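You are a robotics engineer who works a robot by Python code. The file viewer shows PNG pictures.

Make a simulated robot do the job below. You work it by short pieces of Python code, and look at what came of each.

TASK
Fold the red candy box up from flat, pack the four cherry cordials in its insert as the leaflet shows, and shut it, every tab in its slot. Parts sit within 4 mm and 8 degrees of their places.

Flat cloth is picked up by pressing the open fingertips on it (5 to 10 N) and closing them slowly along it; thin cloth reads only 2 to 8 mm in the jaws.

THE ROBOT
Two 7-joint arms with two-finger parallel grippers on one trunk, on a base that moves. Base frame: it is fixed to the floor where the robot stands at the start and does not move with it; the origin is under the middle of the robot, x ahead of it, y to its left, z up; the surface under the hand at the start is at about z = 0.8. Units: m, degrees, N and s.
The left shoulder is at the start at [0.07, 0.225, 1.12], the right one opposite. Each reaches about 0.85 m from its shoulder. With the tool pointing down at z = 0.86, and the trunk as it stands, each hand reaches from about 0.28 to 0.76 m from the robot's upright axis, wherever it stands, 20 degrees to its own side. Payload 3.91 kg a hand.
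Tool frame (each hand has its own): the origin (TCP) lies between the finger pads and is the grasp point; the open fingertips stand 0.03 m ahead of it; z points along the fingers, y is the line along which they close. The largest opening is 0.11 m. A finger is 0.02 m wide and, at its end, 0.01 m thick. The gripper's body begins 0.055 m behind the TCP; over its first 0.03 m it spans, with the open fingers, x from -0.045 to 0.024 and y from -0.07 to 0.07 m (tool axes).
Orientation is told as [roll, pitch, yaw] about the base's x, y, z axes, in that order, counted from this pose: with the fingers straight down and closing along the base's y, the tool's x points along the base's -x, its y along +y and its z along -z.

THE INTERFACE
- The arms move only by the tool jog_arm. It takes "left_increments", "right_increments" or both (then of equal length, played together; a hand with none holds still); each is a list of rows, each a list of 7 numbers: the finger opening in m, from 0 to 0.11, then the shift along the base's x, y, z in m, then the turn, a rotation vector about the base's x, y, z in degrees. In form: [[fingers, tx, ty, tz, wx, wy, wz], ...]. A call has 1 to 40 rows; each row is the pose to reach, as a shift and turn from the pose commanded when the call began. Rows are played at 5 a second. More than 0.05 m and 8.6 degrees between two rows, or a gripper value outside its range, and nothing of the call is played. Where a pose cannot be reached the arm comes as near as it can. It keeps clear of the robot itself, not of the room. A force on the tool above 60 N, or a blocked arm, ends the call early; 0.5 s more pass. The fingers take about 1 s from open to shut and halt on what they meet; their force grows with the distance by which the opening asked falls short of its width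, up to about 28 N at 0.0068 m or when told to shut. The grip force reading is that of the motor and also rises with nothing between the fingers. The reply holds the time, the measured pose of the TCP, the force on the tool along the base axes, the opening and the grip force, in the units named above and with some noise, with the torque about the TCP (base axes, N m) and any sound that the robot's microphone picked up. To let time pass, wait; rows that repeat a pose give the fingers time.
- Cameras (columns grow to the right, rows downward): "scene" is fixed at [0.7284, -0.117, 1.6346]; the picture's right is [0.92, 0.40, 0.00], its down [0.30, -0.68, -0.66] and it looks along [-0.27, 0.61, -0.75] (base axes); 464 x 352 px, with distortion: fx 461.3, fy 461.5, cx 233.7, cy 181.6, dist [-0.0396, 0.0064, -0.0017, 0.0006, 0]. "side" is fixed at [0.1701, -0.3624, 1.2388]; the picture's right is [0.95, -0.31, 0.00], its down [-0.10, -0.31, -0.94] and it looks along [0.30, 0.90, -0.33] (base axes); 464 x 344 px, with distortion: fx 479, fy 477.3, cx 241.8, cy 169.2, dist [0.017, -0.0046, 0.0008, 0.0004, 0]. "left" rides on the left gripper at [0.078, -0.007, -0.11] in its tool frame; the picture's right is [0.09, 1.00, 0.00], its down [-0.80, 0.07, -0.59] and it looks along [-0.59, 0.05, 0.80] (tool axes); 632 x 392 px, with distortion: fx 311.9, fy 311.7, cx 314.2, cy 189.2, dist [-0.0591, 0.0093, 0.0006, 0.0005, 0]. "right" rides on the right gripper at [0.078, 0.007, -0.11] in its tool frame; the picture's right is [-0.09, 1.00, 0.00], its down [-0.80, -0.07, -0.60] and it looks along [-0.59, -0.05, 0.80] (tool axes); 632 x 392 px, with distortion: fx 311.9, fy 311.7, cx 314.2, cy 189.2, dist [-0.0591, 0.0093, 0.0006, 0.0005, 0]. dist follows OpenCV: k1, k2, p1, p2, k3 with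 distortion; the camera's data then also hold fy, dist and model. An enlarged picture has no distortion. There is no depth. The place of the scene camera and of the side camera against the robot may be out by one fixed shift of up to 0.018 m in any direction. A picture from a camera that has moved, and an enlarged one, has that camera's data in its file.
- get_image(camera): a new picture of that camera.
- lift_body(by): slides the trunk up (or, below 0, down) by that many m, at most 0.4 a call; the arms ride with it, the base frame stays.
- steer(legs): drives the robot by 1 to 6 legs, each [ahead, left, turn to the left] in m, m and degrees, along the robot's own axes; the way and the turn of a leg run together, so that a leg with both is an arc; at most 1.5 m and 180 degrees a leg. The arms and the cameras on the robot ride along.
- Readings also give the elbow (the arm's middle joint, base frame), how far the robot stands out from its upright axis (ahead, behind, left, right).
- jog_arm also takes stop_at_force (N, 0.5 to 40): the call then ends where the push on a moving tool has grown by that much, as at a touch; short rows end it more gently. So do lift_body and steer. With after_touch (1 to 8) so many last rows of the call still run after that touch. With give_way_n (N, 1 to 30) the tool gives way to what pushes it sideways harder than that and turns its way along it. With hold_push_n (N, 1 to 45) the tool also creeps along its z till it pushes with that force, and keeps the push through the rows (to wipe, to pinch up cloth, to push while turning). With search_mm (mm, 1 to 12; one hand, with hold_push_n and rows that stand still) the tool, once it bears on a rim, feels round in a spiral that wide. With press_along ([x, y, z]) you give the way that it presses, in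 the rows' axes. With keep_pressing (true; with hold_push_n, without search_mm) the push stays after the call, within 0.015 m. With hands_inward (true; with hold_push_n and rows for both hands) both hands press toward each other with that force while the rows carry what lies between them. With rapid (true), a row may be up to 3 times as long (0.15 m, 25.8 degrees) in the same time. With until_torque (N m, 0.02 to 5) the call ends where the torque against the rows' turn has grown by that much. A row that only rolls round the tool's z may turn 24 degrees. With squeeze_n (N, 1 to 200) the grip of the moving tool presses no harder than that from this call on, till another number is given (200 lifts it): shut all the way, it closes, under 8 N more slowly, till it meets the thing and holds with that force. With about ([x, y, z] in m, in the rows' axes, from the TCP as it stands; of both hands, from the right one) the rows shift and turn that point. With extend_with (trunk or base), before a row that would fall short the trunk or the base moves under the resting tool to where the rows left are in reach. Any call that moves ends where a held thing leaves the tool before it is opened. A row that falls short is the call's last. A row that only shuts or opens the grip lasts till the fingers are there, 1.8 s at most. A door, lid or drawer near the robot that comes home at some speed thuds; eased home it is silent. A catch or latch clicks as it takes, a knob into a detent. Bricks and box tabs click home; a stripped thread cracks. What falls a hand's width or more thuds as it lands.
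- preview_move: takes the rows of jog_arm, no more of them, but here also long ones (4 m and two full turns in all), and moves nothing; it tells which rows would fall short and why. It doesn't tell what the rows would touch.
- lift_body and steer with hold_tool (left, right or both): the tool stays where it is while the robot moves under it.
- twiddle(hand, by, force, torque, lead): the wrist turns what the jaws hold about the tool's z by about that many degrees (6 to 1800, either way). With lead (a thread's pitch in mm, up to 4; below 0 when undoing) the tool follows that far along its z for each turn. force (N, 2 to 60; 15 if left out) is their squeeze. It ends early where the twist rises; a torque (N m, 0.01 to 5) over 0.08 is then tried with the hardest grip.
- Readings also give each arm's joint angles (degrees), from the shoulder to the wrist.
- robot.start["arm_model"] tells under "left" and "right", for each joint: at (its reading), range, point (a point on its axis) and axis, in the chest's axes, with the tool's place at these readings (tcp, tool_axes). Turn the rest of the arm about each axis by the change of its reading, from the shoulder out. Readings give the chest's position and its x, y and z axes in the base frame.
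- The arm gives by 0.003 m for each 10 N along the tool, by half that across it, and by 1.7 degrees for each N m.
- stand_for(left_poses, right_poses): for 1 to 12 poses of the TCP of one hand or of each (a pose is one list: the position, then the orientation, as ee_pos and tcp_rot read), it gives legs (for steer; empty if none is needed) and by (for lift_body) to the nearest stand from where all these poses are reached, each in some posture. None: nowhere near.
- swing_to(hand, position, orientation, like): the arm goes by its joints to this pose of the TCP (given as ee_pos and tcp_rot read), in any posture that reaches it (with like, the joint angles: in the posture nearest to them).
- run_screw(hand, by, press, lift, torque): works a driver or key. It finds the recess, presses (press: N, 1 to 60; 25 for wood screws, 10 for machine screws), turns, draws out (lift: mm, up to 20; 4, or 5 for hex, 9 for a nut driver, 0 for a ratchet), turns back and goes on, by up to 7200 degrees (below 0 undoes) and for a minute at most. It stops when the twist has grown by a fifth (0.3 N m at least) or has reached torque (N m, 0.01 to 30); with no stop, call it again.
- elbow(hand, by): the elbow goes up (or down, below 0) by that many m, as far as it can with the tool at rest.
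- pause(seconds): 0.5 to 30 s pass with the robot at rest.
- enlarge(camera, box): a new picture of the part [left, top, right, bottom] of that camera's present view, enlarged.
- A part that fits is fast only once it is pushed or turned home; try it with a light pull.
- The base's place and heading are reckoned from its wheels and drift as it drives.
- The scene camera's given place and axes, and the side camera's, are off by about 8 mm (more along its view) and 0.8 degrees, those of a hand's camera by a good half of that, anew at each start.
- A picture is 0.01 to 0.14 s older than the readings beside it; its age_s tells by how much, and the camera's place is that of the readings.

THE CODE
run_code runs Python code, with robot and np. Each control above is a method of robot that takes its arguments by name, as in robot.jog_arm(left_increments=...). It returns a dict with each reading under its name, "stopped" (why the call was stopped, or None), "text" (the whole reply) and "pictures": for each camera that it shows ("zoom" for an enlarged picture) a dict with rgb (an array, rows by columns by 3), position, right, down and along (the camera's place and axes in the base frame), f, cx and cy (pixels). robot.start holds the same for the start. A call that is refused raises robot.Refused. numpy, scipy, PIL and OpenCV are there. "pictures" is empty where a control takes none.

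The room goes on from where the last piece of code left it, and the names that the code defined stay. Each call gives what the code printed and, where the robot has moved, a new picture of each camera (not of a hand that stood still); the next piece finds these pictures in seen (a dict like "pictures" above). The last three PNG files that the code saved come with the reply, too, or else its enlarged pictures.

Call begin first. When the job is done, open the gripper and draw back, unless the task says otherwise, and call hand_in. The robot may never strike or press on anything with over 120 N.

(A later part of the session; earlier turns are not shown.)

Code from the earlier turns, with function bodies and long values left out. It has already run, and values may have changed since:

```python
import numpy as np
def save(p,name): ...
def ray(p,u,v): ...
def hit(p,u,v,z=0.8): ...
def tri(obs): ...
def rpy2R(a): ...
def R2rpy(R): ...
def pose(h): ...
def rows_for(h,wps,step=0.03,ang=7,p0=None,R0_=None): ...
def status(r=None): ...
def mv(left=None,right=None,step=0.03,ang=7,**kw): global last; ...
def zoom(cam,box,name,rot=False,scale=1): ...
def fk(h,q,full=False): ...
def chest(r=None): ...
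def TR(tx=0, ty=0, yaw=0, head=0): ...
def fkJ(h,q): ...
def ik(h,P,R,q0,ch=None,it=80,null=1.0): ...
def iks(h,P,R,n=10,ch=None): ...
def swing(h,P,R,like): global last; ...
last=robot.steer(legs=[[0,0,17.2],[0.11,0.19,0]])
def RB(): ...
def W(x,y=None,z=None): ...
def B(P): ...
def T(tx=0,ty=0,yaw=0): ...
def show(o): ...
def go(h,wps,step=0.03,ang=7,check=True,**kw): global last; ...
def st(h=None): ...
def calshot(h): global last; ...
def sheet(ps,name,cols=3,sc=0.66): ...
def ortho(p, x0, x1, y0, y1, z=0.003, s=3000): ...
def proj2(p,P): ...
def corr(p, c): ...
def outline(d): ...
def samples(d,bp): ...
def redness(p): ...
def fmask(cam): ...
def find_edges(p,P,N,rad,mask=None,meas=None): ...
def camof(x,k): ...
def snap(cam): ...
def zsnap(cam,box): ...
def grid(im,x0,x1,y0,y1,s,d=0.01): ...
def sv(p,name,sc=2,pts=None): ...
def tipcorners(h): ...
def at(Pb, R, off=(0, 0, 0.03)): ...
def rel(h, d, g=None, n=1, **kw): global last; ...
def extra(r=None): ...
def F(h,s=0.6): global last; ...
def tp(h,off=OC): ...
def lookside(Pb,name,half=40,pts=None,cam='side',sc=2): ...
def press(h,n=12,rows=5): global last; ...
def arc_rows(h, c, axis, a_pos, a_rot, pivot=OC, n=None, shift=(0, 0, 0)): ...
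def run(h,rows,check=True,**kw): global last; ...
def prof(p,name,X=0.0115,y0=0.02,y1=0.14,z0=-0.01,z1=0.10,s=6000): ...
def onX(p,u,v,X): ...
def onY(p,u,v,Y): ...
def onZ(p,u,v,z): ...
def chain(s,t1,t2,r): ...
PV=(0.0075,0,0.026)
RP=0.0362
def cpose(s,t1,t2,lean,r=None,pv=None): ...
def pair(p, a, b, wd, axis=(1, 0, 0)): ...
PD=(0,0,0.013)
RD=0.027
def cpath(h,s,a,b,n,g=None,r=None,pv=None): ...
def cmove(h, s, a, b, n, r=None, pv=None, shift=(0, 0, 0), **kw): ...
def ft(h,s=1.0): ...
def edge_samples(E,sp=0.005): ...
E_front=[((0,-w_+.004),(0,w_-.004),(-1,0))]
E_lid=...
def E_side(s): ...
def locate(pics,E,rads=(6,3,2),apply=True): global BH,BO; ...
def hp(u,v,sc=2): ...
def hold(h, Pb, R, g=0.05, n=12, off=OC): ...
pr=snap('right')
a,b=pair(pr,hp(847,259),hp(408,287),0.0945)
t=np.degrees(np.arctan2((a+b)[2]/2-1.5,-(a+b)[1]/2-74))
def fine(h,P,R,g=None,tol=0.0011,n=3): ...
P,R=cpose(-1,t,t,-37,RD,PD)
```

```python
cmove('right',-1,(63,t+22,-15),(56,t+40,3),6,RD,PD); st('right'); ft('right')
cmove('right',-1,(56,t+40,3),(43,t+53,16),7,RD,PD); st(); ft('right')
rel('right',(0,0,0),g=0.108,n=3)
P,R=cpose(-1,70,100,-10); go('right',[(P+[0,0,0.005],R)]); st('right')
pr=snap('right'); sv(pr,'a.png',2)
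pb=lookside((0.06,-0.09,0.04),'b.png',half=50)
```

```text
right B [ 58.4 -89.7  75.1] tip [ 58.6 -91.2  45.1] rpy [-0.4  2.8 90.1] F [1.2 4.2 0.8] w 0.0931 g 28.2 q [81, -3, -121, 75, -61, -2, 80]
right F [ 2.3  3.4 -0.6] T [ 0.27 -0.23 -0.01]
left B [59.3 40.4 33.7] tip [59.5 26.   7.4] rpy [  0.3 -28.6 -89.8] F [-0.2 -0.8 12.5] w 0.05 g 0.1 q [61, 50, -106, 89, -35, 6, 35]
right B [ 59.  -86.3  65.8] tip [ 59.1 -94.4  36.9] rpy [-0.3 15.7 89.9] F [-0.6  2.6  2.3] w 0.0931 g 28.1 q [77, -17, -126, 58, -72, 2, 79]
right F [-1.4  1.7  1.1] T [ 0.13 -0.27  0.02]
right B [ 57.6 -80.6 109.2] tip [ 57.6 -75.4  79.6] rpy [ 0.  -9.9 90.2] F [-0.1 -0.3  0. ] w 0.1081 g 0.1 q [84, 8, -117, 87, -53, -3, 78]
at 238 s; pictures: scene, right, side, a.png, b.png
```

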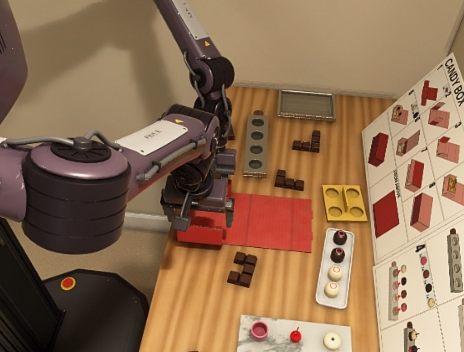

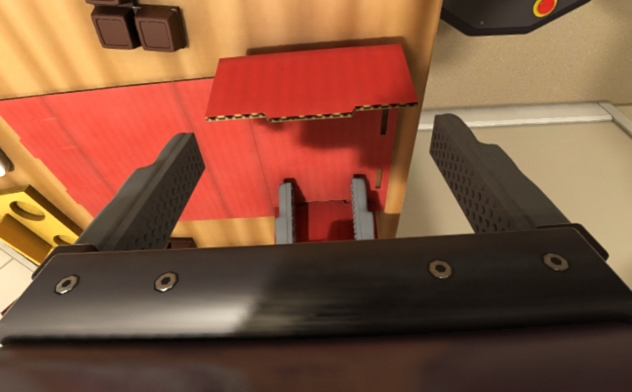

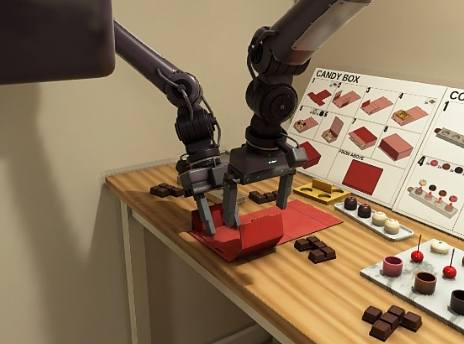

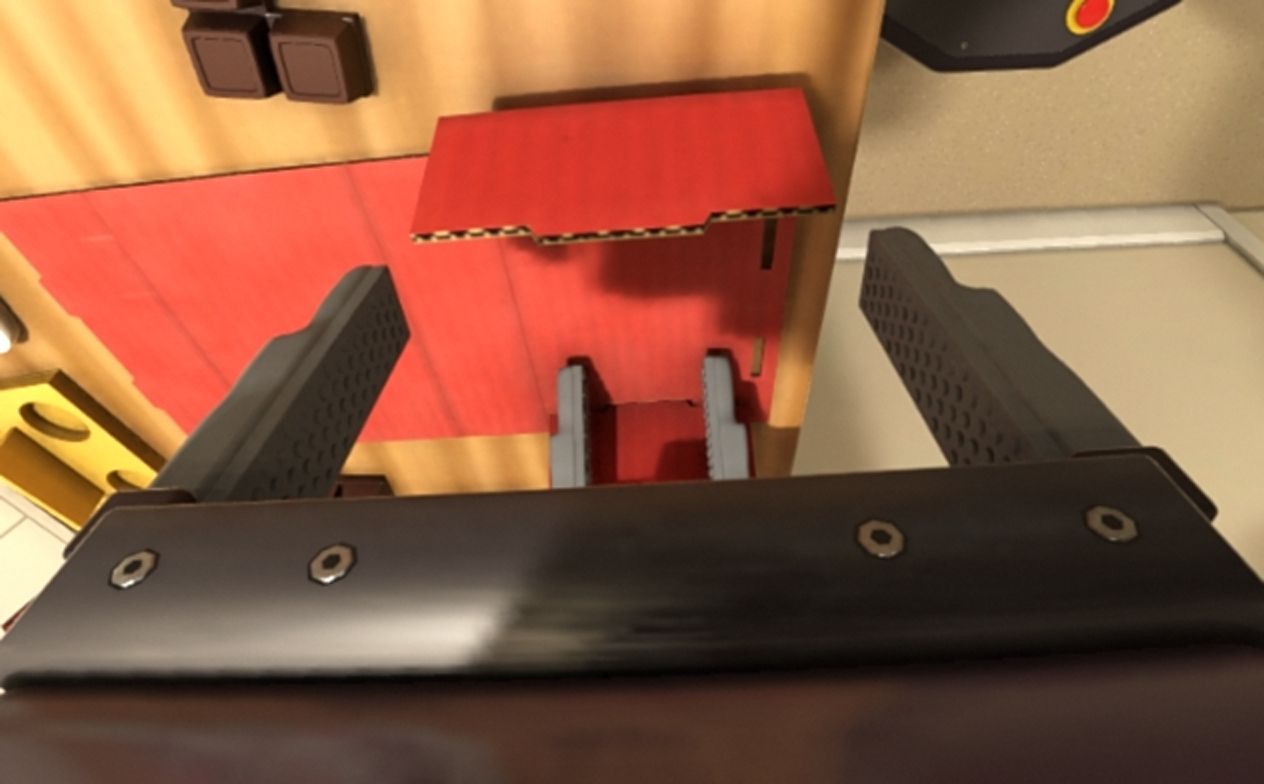

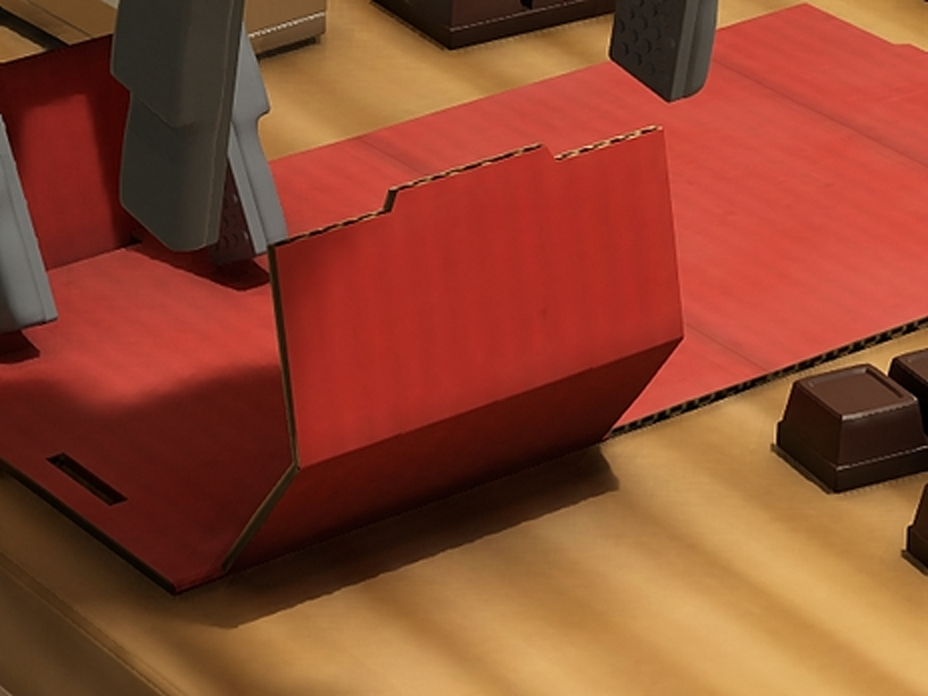

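```python
locate([pr],E_front+E_lid)
def angles(p,tips,crs,s,sc=2):
    a,b=pair(p,hp(*tips[0],sc),hp(*tips[1],sc),0.0945); c,d=pair(p,hp(*crs[0],sc),hp(*crs[1],sc),0.0945)
    tm=(a+b)/2*[1,s,1]; cr=(c+d)/2*[1,s,1]
    t1=np.degrees(np.arctan2(cr[2]-1.5,cr[1]-74.5)); t2=np.degrees(np.arctan2(*(tm-cr)[[2,1]]))%360
    print('tip',tm,'crease',cr,'t1',t1,'t2',t2,'L',np.hypot(cr[2]-1.5,cr[1]-74.5),np.linalg.norm(tm-cr)); return t1,t2,tm,cr
t1,t2,tm,cr=angles(pr,[(836,208),(411,238)],[(803,89),(438,117)],-1)
XM=tm[0]/1000; L1=0.0422
pvt=tm/1000-0.0068*np.array([0,np.cos(np.radians(t2)),np.sin(np.radians(t2))]); pvt[1]*=-1
R=T(12,0,90); P=at(pvt,R,PV)
go('right',[(P,R)],step=0.008); fine('right',P,R); print(tp('right',PV)*1000,pvt*1000,chain(-1,t1,t2,RP)*1000)
rel('right',(0,0,0),g=0.08,n=4,squeeze_n=14); st('right')
assert 0.091<last['right_grip_width']<0.096
cmove('right',-1,(t1,t2,-12),(66,145,0),8); st('right'); ft('right')
cmove('right',-1,(66,145,0),(70,185,0),8,shift=(0,0,-0.001)); st(); ft('right')
pr=zsnap('right',[180,10,470,190]); sv(pr,'a.png',1.5)
pb=lookside((0.06,-0.07,0.03),'b.png',half=50)
```

```text
locate: shift [-0.8 -0.2] turn -0.05 n [76] med 0.13
tip [58.6764 89.2349 77.3785] crease [58.3899 98.9586 35.9839] t1 54.65276238721621 t2 103.21932197398276 L 42.2771891335797 42.52240432699826
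[ 59.3974 -90.2985  70.3195] [ 58.6764 -90.7899  70.7587] [ 58.6764 -90.1358  71.1617]
right B [ 59.2 -88.4  97.5] tip [ 59.4 -82.4  68.1] rpy [ -0.2 -11.6  89.7] F [ 1.4 -0.3  0.4] w 0.0932 g 12.1 q [82, 11, -117, 88, -50, -4, 76]
right B [ 59.2 -54.5  87.3] tip [ 59.3 -54.8  57.3] rpy [-0.2  0.6 89.8] F [-0.4 -0.8  3.6] w 0.0932 g 12.4 q [81, -7, -119, 72, -61, 0, 81]
right F [ 0.4 -0.8  3.2] T [-0.03 -0.01 -0.02]
left B [60.2 40.6 33.7] tip [60.4 26.3  7.3] rpy [  0.3 -28.5 -89.7] F [-1.6  0.1 12.4] w 0.05 g 0.5 q [61, 50, -105, 89, -35, 6, 35]
right B [ 59.3 -45.8  64.2] tip [ 59.5 -46.1  34.2] rpy [-0.2  0.5 89.8] F [-0.7  0.1  4.7] w 0.0933 g 12.4 q [78, -10, -121, 67, -60, -1, 79]
right F [-0.2 -0.   3.8] T [-0.08 -0.09 -0.04]
at 249 s; pictures: scene, right, side, a.png, b.png
```

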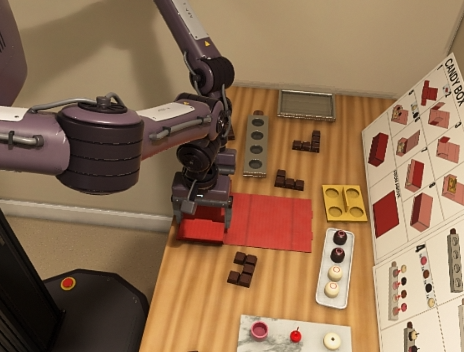

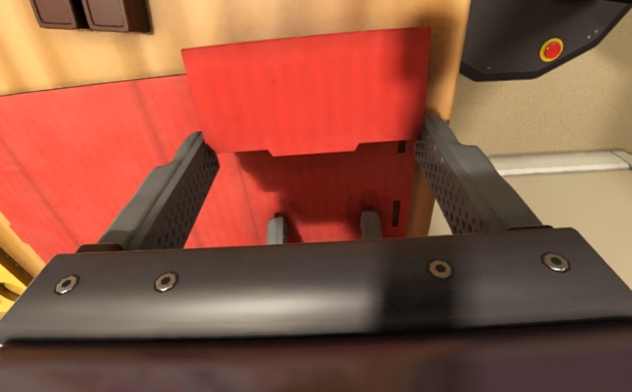

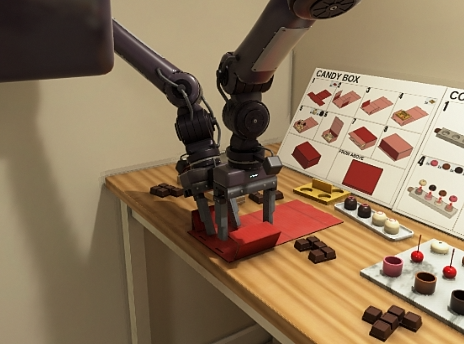

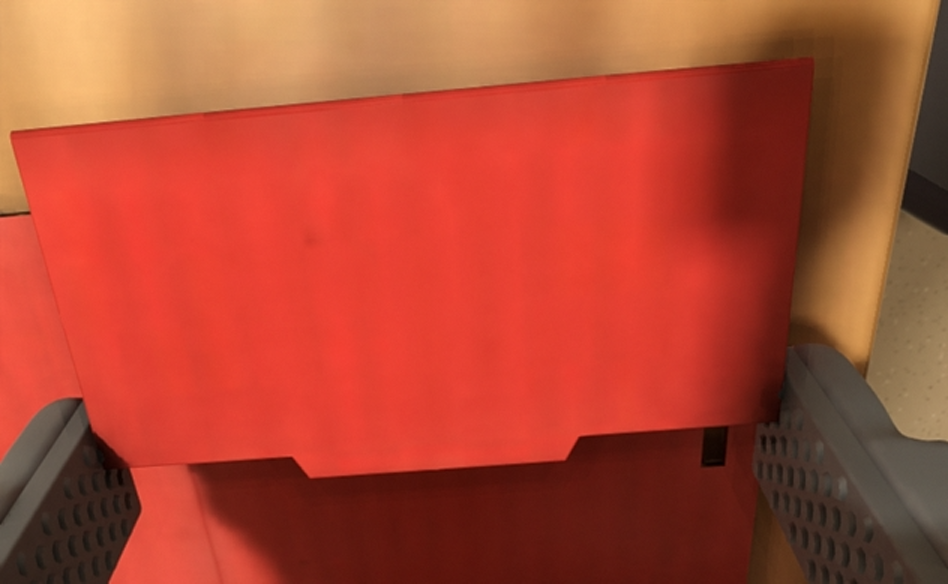

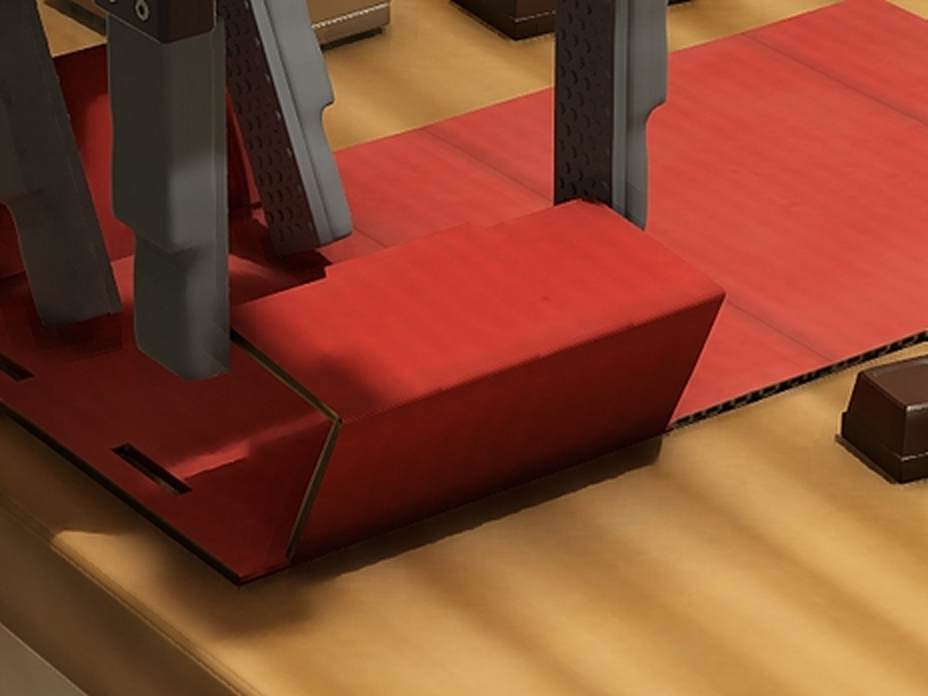

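```python
t1,t2,tm,cr=angles(pr,[(778,422),(107,469)],[(814,59),(10,132)],-1,1.5)
c2,s2=np.cos(np.radians(t2)),np.sin(np.radians(t2))
pvt=tm/1000-0.006*np.array([0,c2,s2])+0.0015*np.array([0,-s2,c2]); pvt[1]*=-1
P,R=pose('right'); PV2=R.T@(W(pvt)-P); PV2[1]=0; print(PV2,pvt*1000,chain(-1,t1,t2,0.037)*1000)
a0=(t1+1.5,t2+2.5,0.5); print(chain(-1,a0[0],a0[1],0.037)*1000)
cmove('right',-1,a0,(65,205,0.5),6,0.037,PV2); ft('right'); print(tp('right',PV2)*1000,chain(-1,65,205,0.037)*1000); st('right')
pr=zsnap('right',[170,10,480,202]); sv(pr,'a.png',1.5)
pb=lookside((0.06,-0.07,0.03),'b.png',half=50)
```

```text
tip [58.5063 47.8252 42.9066] crease [58.6164 91.9349 39.1366] t1 65.14439424657623 t2 175.11489393550738 L 41.47875699614042 44.270649157052105
[0.0076 0.     0.0233] [ 58.5063 -53.6757  40.9011] [ 58.6764 -54.8725  42.9419]
[ 58.6764 -53.7617  41.782 ]
Traceback (most recent call last):
  File "code53", line 6, in <module>
    cmove('right',-1,a0,(65,205,0.5),6,0.037,PV2); ft('right'); print(tp('right',PV2)*1000,chain(-1,65,205,0.037)*1000); st('right')
    ~~~~~^^^^^^^^^^^^^^^^^^^^^^^^^^^^^^^^^^^^^^^^
  File "code32", line 3, in cmove
    P0,R0_=cpose(s,*a,r=r,pv=pv)
           ~~~~~^^^^^^^^^^^^^^^^
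  File "code28", line 7, in cpose
    R=T(s*lean,0,-90*s); return at(chain(s,t1,t2,r or RP),R,pv or PV),R
                                                            ^^^^^^^^
ValueError: The truth value of an array with more than one element is ambiguous. Use a.any() or a.all()
at 249 s; pictures: none, as the robot has not moved
```

```python
PV2=tuple(PV2)
cmove('right',-1,a0,(65,205,0.5),6,0.037,PV2); ft('right'); print(tp('right',PV2)*1000,chain(-1,65,205,0.037)*1000); st('right')
cmove('right',-1,(65,205,0.5),(62,221,0.5),5,0.037,PV2); ft('right'); print(tp('right',PV2)*1000,chain(-1,62,221,0.037)*1000); st('right')
pr=zsnap('right',[160,10,480,208]); sv(pr,'a.png',1.5)
pb=lookside((0.06,-0.07,0.03),'b.png',half=50)
```

```text
right F [0.4 0.8 3.3] T [-0.08 -0.05  0.  ]
[ 59.2551 -57.7002  24.0044] [ 58.6764 -58.3011  24.1093]
right B [ 59.1 -49.9  47.2] tip [ 59.3 -50.1  17.2] rpy [-0.3  0.5 89.9] F [0.4 0.8 3.3] w 0.0932 g 11.6 q [75, -9, -120, 64, -59, -2, 77]
right F [ 3.2 -0.9  3.6] T [-0.09  0.3   0.05]
[ 59.0112 -65.6217  14.1181] [ 58.6764 -65.8874  14.4862]
right B [ 58.9 -57.7  37.3] tip [ 59.1 -58.1   7.3] rpy [-0.3  0.6 89.9] F [ 3.2 -0.9  3.6] w 0.0932 g 11.8 q [74, -8, -121, 64, -58, -3, 76]
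at 254 s; pictures: scene, right, side, a.png, b.png
```

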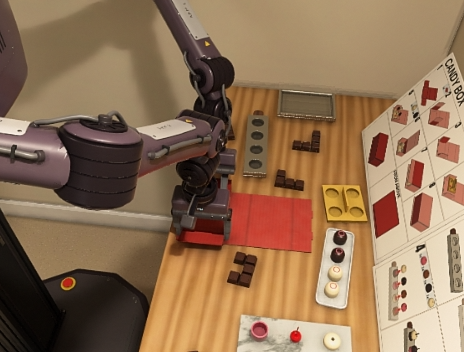

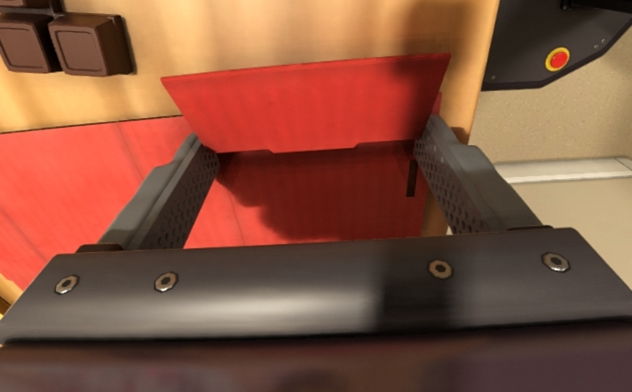

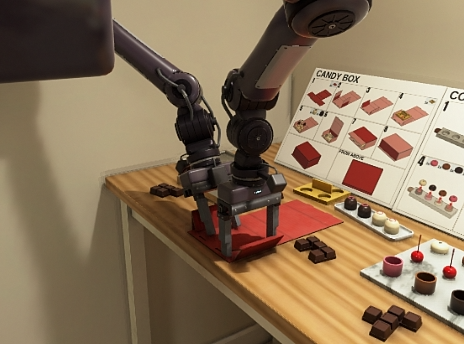

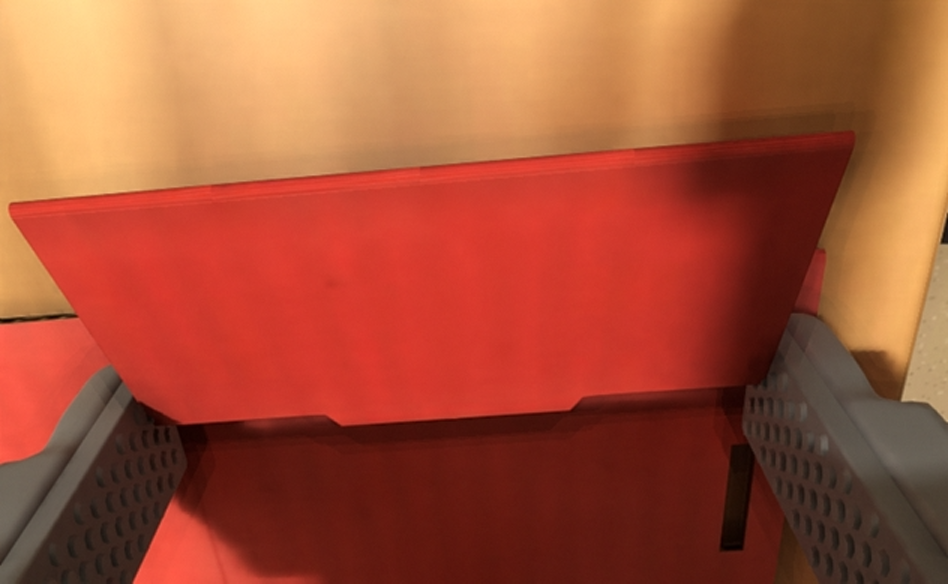

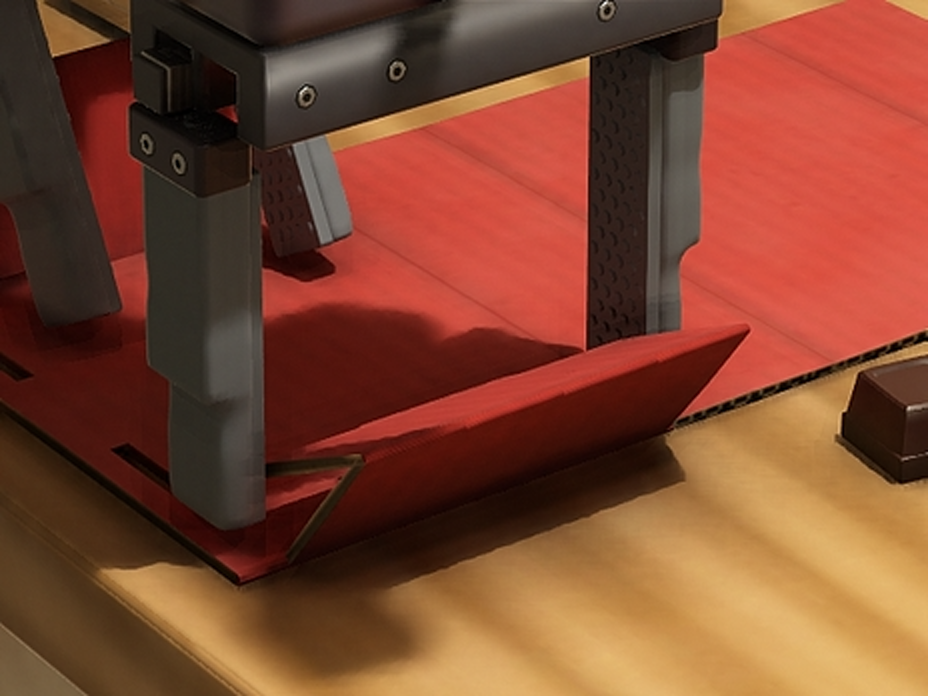

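```python
angles(pr,[(762,384),(160,425)],[(855,134),(9,206)],-1,1.5)
rel('right',(0,0,0.002),n=1)
rel('right',(0,0,0),g=0.108,n=3)
Rr=T(25,0,90); go('right',[(at((0.059,-0.065,0.05),Rr),Rr)]); st()
pr=zsnap('right',[170,20,460,200]); sv(pr,'a.png',1.5)
pb=lookside((0.06,-0.07,0.03),'b.png',half=50)
```

```text
tip [59.6794 58.425  14.8514] crease [59.9262 98.7735 35.413 ] t1 54.40646374691202 t2 207.00333156096823 L 41.70485186749115 45.28622025867903
left B [60.1 40.5 33.7] tip [60.3 26.2  7.3] rpy [  0.2 -28.5 -89.6] F [-1.8 -0.2 14. ] w 0.05 g 0.2 q [61, 50, -105, 89, -35, 6, 34]
right B [ 59.3 -78.   77.4] tip [ 59.2 -65.2  50.3] rpy [  0.2 -25.3  90.3] F [-0.  -0.4  0.7] w 0.1079 g 0.1 q [75, 18, -116, 88, -36, -3, 65]
at 257 s; pictures: scene, right, side, a.png, b.png
```

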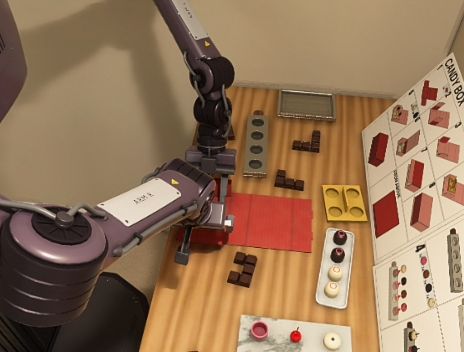

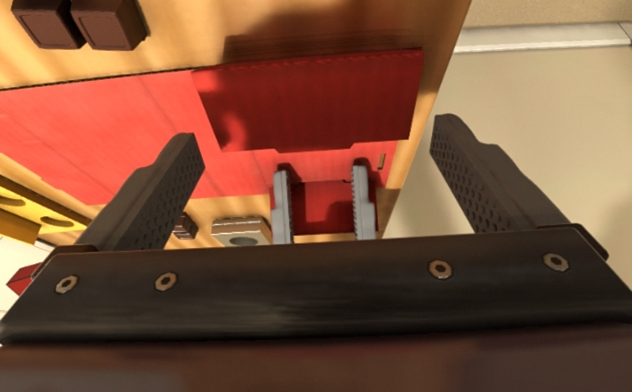

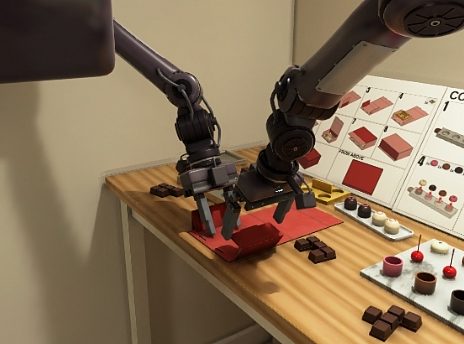

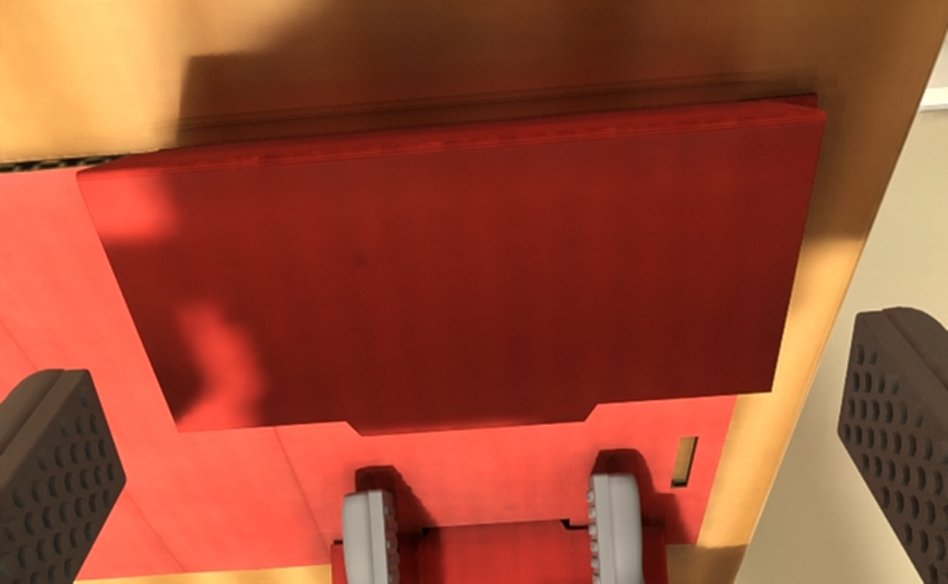

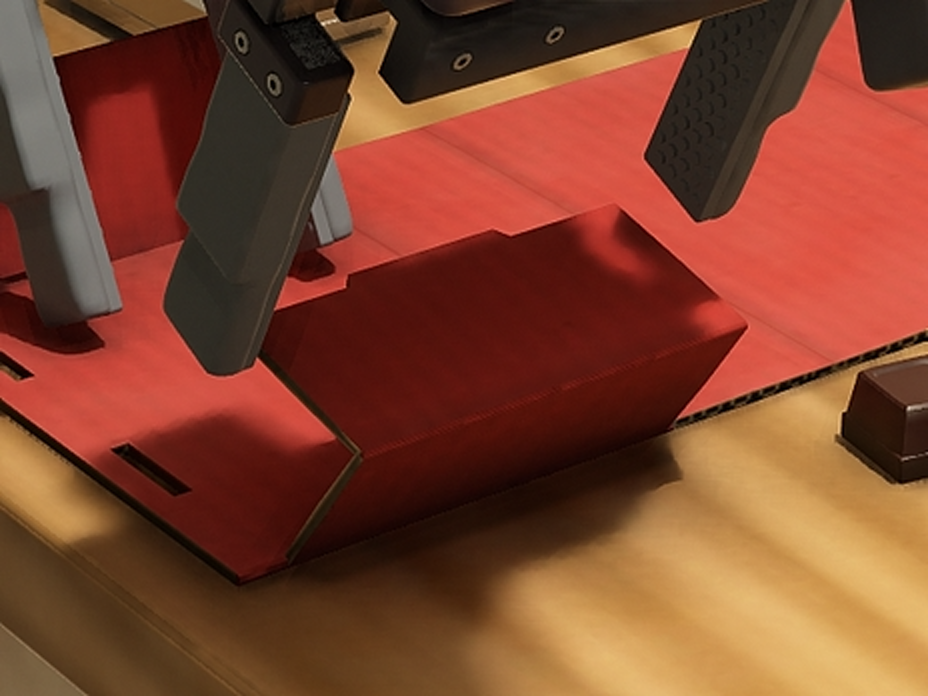

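```python
locate([snap('right')],E_front+E_lid)
t1,t2,tm,cr=angles(pr,[(772,391),(179,432)],[(825,117),(77,177)],-1,1.5)
c2,s2=np.cos(np.radians(t2)),np.sin(np.radians(t2))
pvt=tm/1000-0.0125*np.array([0,c2,s2])+0.0015*np.array([0,-s2,c2]); pvt[1]*=-1; XM=pvt[0]
PV3=(0.0065,0,0.0265); R3=0.0305
R=T(45,0,90); P=at(pvt,R,PV3)
go('right',[(P+[0,0,0.012],R)]); go('right',[(P,R)],step=0.005); fine('right',P,R); print(tp('right',PV3)*1000,pvt*1000,chain(-1,t1,t2,R3)*1000)
rel('right',(0,0,0),g=0.08,n=4,squeeze_n=14); st()
assert 0.091<last['right_grip_width']<0.096
cmove('right',-1,(t1+1,t2+1,-45),(68,198,-44),8,R3,PV3); ft('right'); print(tp('right',PV3)*1000,chain(-1,68,198,R3)*1000)
rel('right',(0,0,0),g=0.08,n=3,squeeze_n=200); st('right')
pr=zsnap('right',[170,20,460,200]); sv(pr,'a.png',1.5)
pb=lookside((0.06,-0.07,0.03),'b.png',half=50)
```

```text
locate: shift [ 0.3 -0.5] turn 0.16 n [59] med 0.16
tip [57.6615 55.4379 44.2845] crease [57.6967 97.6979 34.2347] t1 54.676202090807635 t2 166.62301898450553 L 40.12109535056512 43.43854951332559
[ 58.3652 -66.5199  39.5902] [ 57.6615 -67.2517  39.9332] [ 57.6615 -68.7274  42.9873]
left B [60.4 40.7 34.1] tip [60.6 26.4  7.7] rpy [  0.4 -28.5 -89.9] F [-0.6  0.7 13.8] w 0.05 g 0.3 q [61, 50, -105, 89, -35, 6, 34]
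right B [ 58.7 -81.1  63.6] tip [ 58.8 -59.9  42.4] rpy [  0.1 -45.1  89.7] F [ 1.2 -0.8  1.9] w 0.0931 g 12.5 q [66, 28, -115, 86, -16, 9, 53]
right F [ 1.  -2.4  5. ] T [-0.11  0.04 -0.01]
[ 58.0689 -63.0497  29.8229] [ 57.6615 -60.8012  31.2021]
right B [ 58.2 -76.8  53.3] tip [ 58.1 -55.9  31.7] rpy [  0.6 -44.   89.4] F [ 1.2 -1.9  4.8] w 0.0924 g 26.9 q [65, 26, -115, 83, -16, 8, 53]
at 267 s; pictures: scene, right, side, a.png, b.png
```

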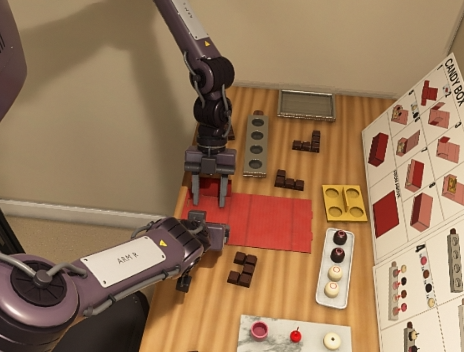

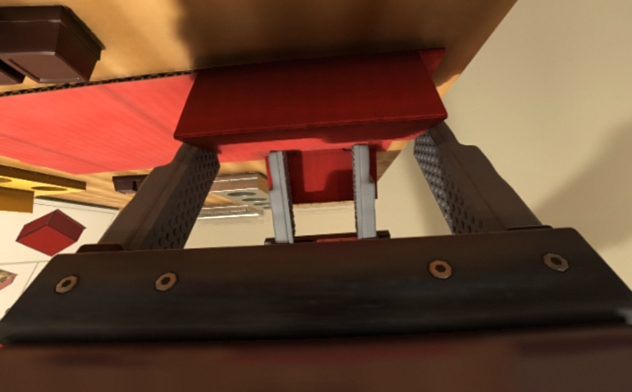

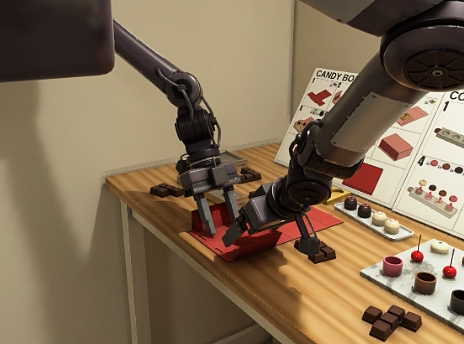

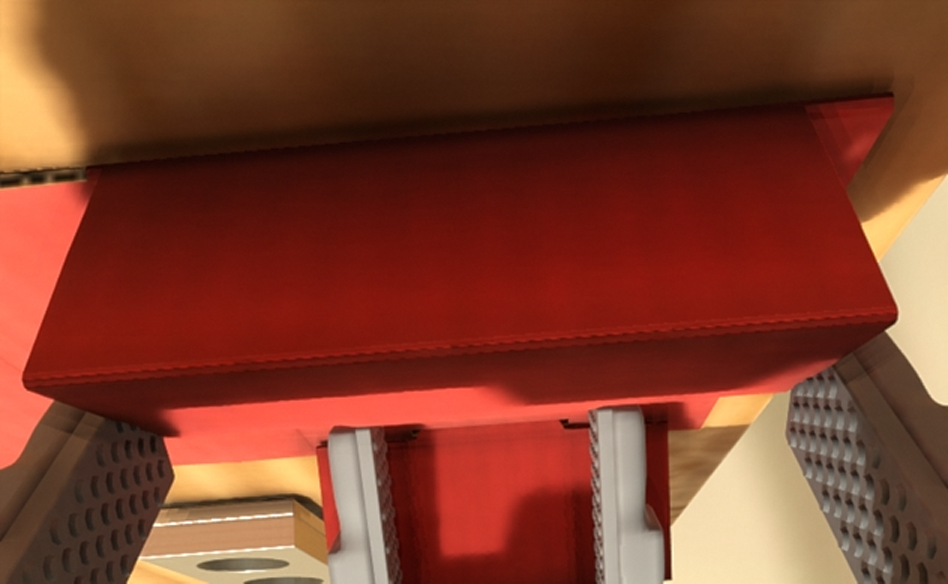

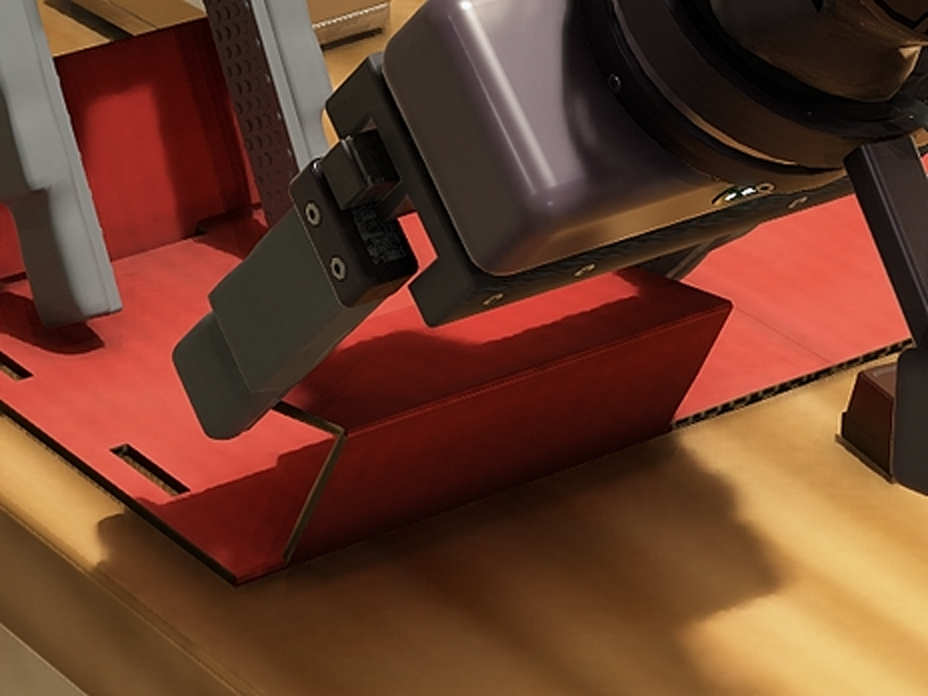

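```python
t1,t2,tm,cr=angles(pr,[(789,391),(166,436)],[(897,319),(22,385)],-1,1.5)
c2,s2=np.cos(np.radians(t2)),np.sin(np.radians(t2))
print(pair(pr,hp(893,95,1.5),hp(88,168,1.5),0.106))
tab=tm/1000+0.0033*np.array([0,c2,s2])+0.0015*np.array([0,-s2,c2]); tab[1]*=-1
P,R=pose('right'); TT=R.T@(W(tab)-P); TT[1]=0; TT=tuple(TT); print(TT,tab*1000,chain(-1,t1,t2,0.0463)*1000)
```

```text
tip [57.3358 51.6885 33.187 ] crease [57.5936 94.142  39.4164] t1 62.61435073741687 t2 188.34779059916164 L 42.702023890826695 42.9088940445913
(array([ -0.273 , -76.3206,   2.7208]), array([105.727 , -76.339 ,   2.6918]))
(np.float64(-0.00490105446604307), np.float64(0.0), np.float64(0.03543240394618393)) [ 57.3358 -48.6412  31.2238] [ 57.6615 -47.6016  32.2488]
at 267 s; pictures: none, as the robot has not moved
```

```python
def crows(h,s,a,b,n,r=None,pv=None,shift=(0,0,0)):
    P0,R0_=cpose(s,*a,r=r,pv=pv); wps=[]
    for i in range(1,n+1):
        P,R=cpose(s,*(np.array(a)+(np.array(b)-np.array(a))*i/n),r=r,pv=pv); wps.append((P+RB()@np.array(shift,float)*i/n,R))
    return rows_for(h,wps,step=0.03,ang=8,p0=P0,R0_=R0_)
print(robot.preview_move(right_increments=crows('right',-1,(62.6,188.3,-44),(90,249,17),16,0.0463,TT))['text'])
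```

```text
right hand would fall short: row 15, 16 (row 15: the arm would meet the robot's body; short by 0.001 m and 3.0 degrees; the last pose is in reach with the trunk moved by -0.15 m; with extend_with the robot looks for a place from which the rows are in reach)
at 267 s; pictures: scene, side
```

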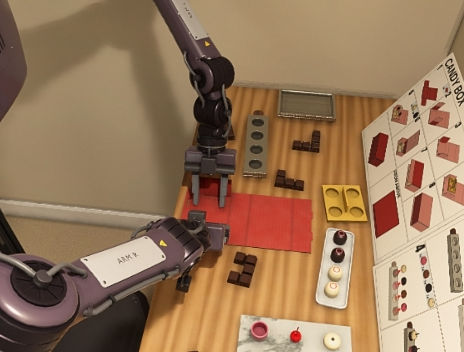

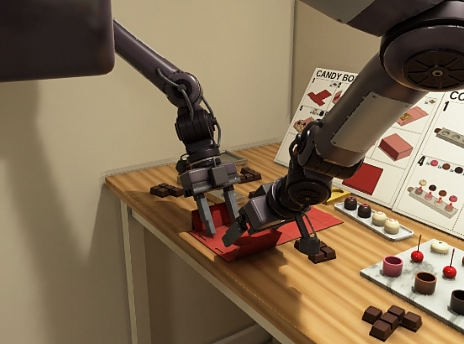

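```python
P,R=pose('right'); pvt=tab+0.016*np.array([0,c2,-s2]); PV4=R.T@(W(pvt)-P); PV4[1]=0; PV4=tuple(PV4); print(np.array(PV4),pvt*1000)
rel('right',(0,0,0),g=0.08,n=2,squeeze_n=14)
cmove('right',-1,(62.6,188.3,-44),(68,209,-38),6,0.0303,PV4); ft('right'); print(tp('right',PV4)*1000,chain(-1,68,209,0.0303)*1000)
rel('right',(0,0,0),g=0.08,n=3,squeeze_n=200); st('right')
pr=zsnap('right',[165,20,465,206]); sv(pr,'a.png',1.5)
pb=lookside((0.06,-0.07,0.03),'b.png',half=50)
pl=zsnap('left',[240,150,390,243]); sv(pl,'c.png',1.5)
```

```text
[0.0049 0.     0.0228] [ 57.3358 -64.4717  33.5467]
right F [ 0.6 -3.1  9.2] T [-0.14  0.1  -0.01]
[ 58.7217 -62.0145  26.7446] [ 57.6615 -63.3074  25.9374]
right B [ 58.8 -72.2  47.6] tip [ 58.7 -53.8  23.9] rpy [  0.4 -37.8  89.5] F [-0.5 -1.6  8.1] w 0.0928 g 27.1 q [67, 22, -115, 82, -22, 4, 56]
at 271 s; pictures: scene, right, side, a.png, b.png, c.png
```

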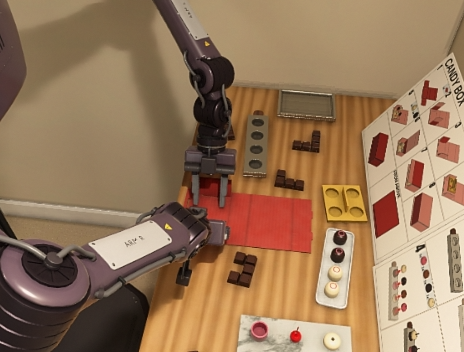

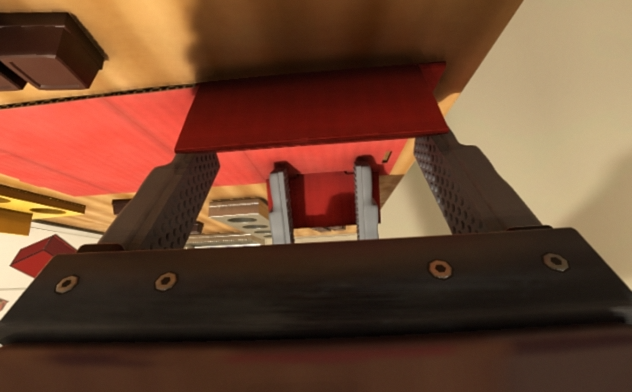

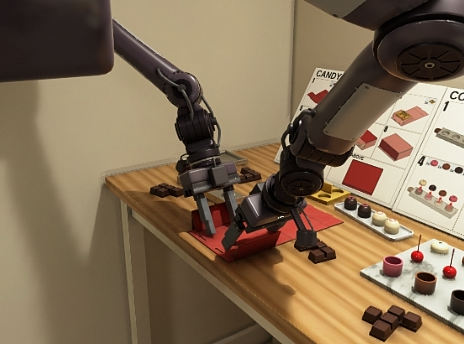

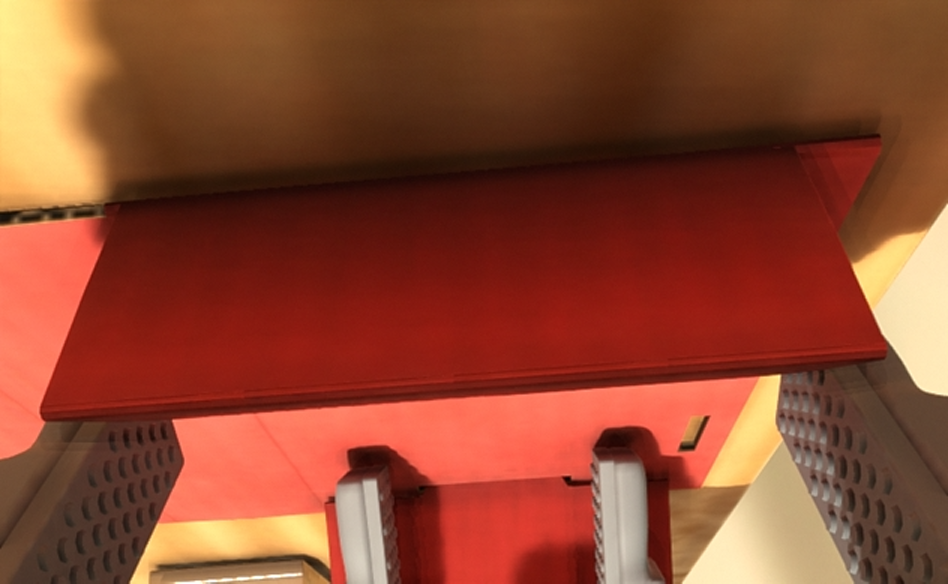

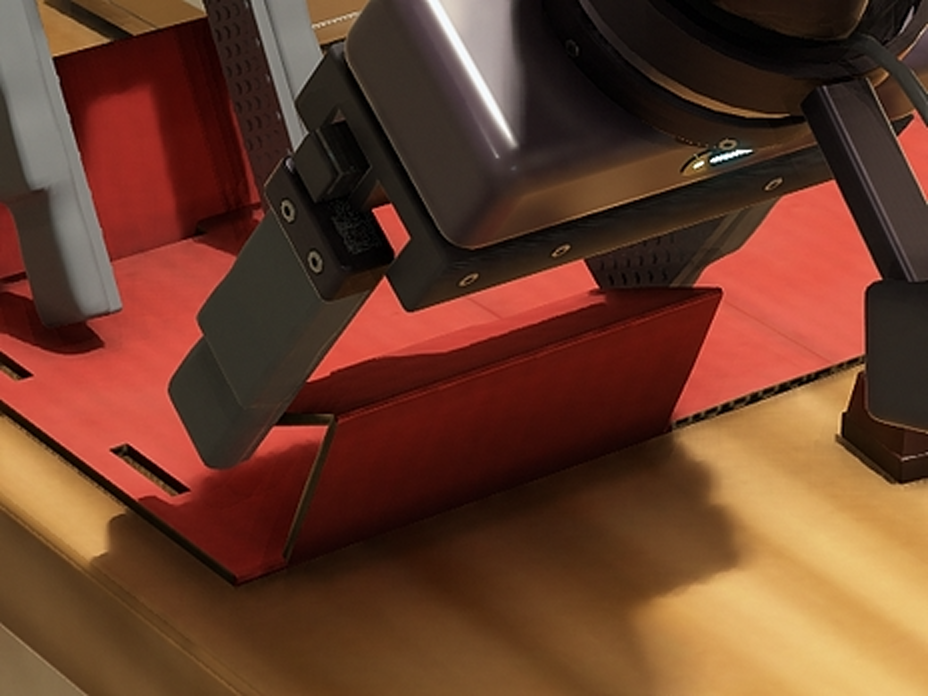

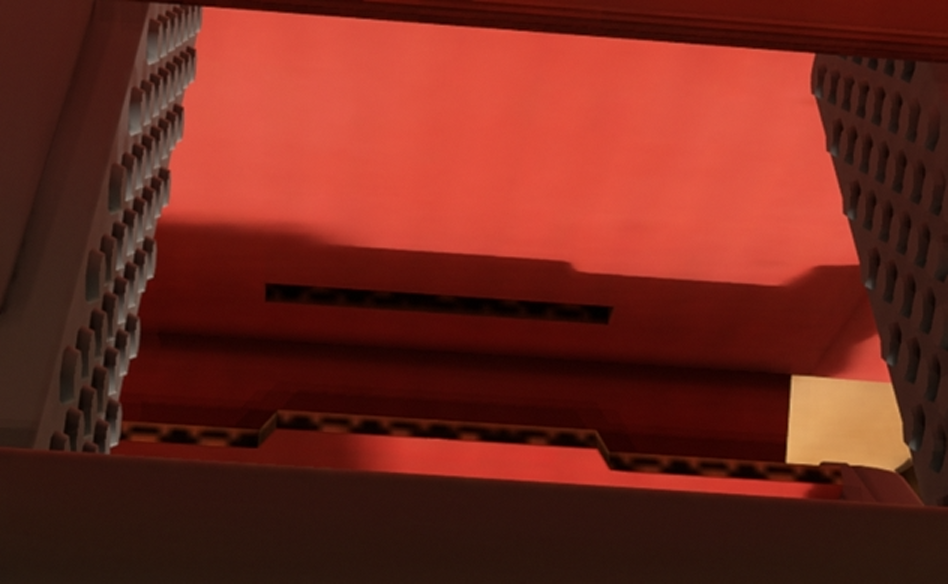

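```python
c,d=pair(pr,hp(885,354,1.5),hp(41,414,1.5),0.0945); cr=(c+d)/2; t1=np.degrees(np.arctan2(cr[2]-1.5,-cr[1]-74.5)); print(cr,t1)
print('slot',onZ(pl,*hp(440,294,1.5),0.003)*1000)
crm=cr+[0,0.8,-0.6]
best=min(((abs(np.linalg.norm((onY(pl,*hp(437,430,1.5),y/1000)*1000-crm)[1:])-46.3),y) for y in np.arange(-70,-35,.1)))
tab=onY(pl,*hp(437,430,1.5),best[1]/1000); t2=np.degrees(np.arctan2(tab[2]*1000-crm[2],-(tab[1]*1000-crm[1])))%360; print(tab*1000,t2)
P,R=pose('right'); TT=R.T@(W(tab)-P); TT[1]=0; TT=tuple(TT); print(np.array(TT),chain(-1,t1,t2,0.0463)*1000)
l0=-37.8; off=l0-t2; print('end lean',249+off)
HY=0.0745
sh=chain(-1,t1,t2,0.0463)-tab; sh[0]=0; print(sh*1000)
cmove('right',-1,(t1,t2,l0),(75,232,232+off),8,0.0463,TT,shift=sh*0.7); ft('right'); print(tp('right',TT)*1000,chain(-1,75,232,0.0463)*1000); st()
pr=zsnap('right',[165,20,465,206]); sv(pr,'a.png',1.5)
pb=lookside((0.06,-0.07,0.03),'b.png',half=50)
pl=zsnap('left',[240,150,390,243]); sv(pl,'c.png',1.5)
```

```text
[ 58.3168 -90.7901  39.6894] 66.89882942871748
slot [ 59.3263 -56.4711   3.    ]
[ 59.1909 -46.3     23.8185] 199.26594262473702
[-0.0059  0.      0.0346] [ 57.6615 -46.8503  25.0393]
end lean 11.934057375262967
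[ 0.     -1.0503  1.2208]
right F [1.4 0.7 4.5] T [-0.03  0.2  -0.28]
[ 59.0752 -56.7294   4.1524] [ 57.6615 -56.917    5.7772]
left B [60.3 40.9 34.1] tip [60.5 26.6  7.7] rpy [  0.3 -28.5 -89.9] F [-1.8 -0.6 12.9] w 0.05 g 0.3 q [61, 50, -105, 89, -35, 6, 34]
right B [ 59.1 -65.8  38.1] tip [ 59.  -63.    8.2] rpy [ 0.2 -5.3 89.5] F [1.4 0.7 4.5] w 0.0927 g 27.4 q [73, -1, -118, 70, -54, -5, 72]
at 274 s; pictures: scene, right, side, a.png, b.png, c.png
```

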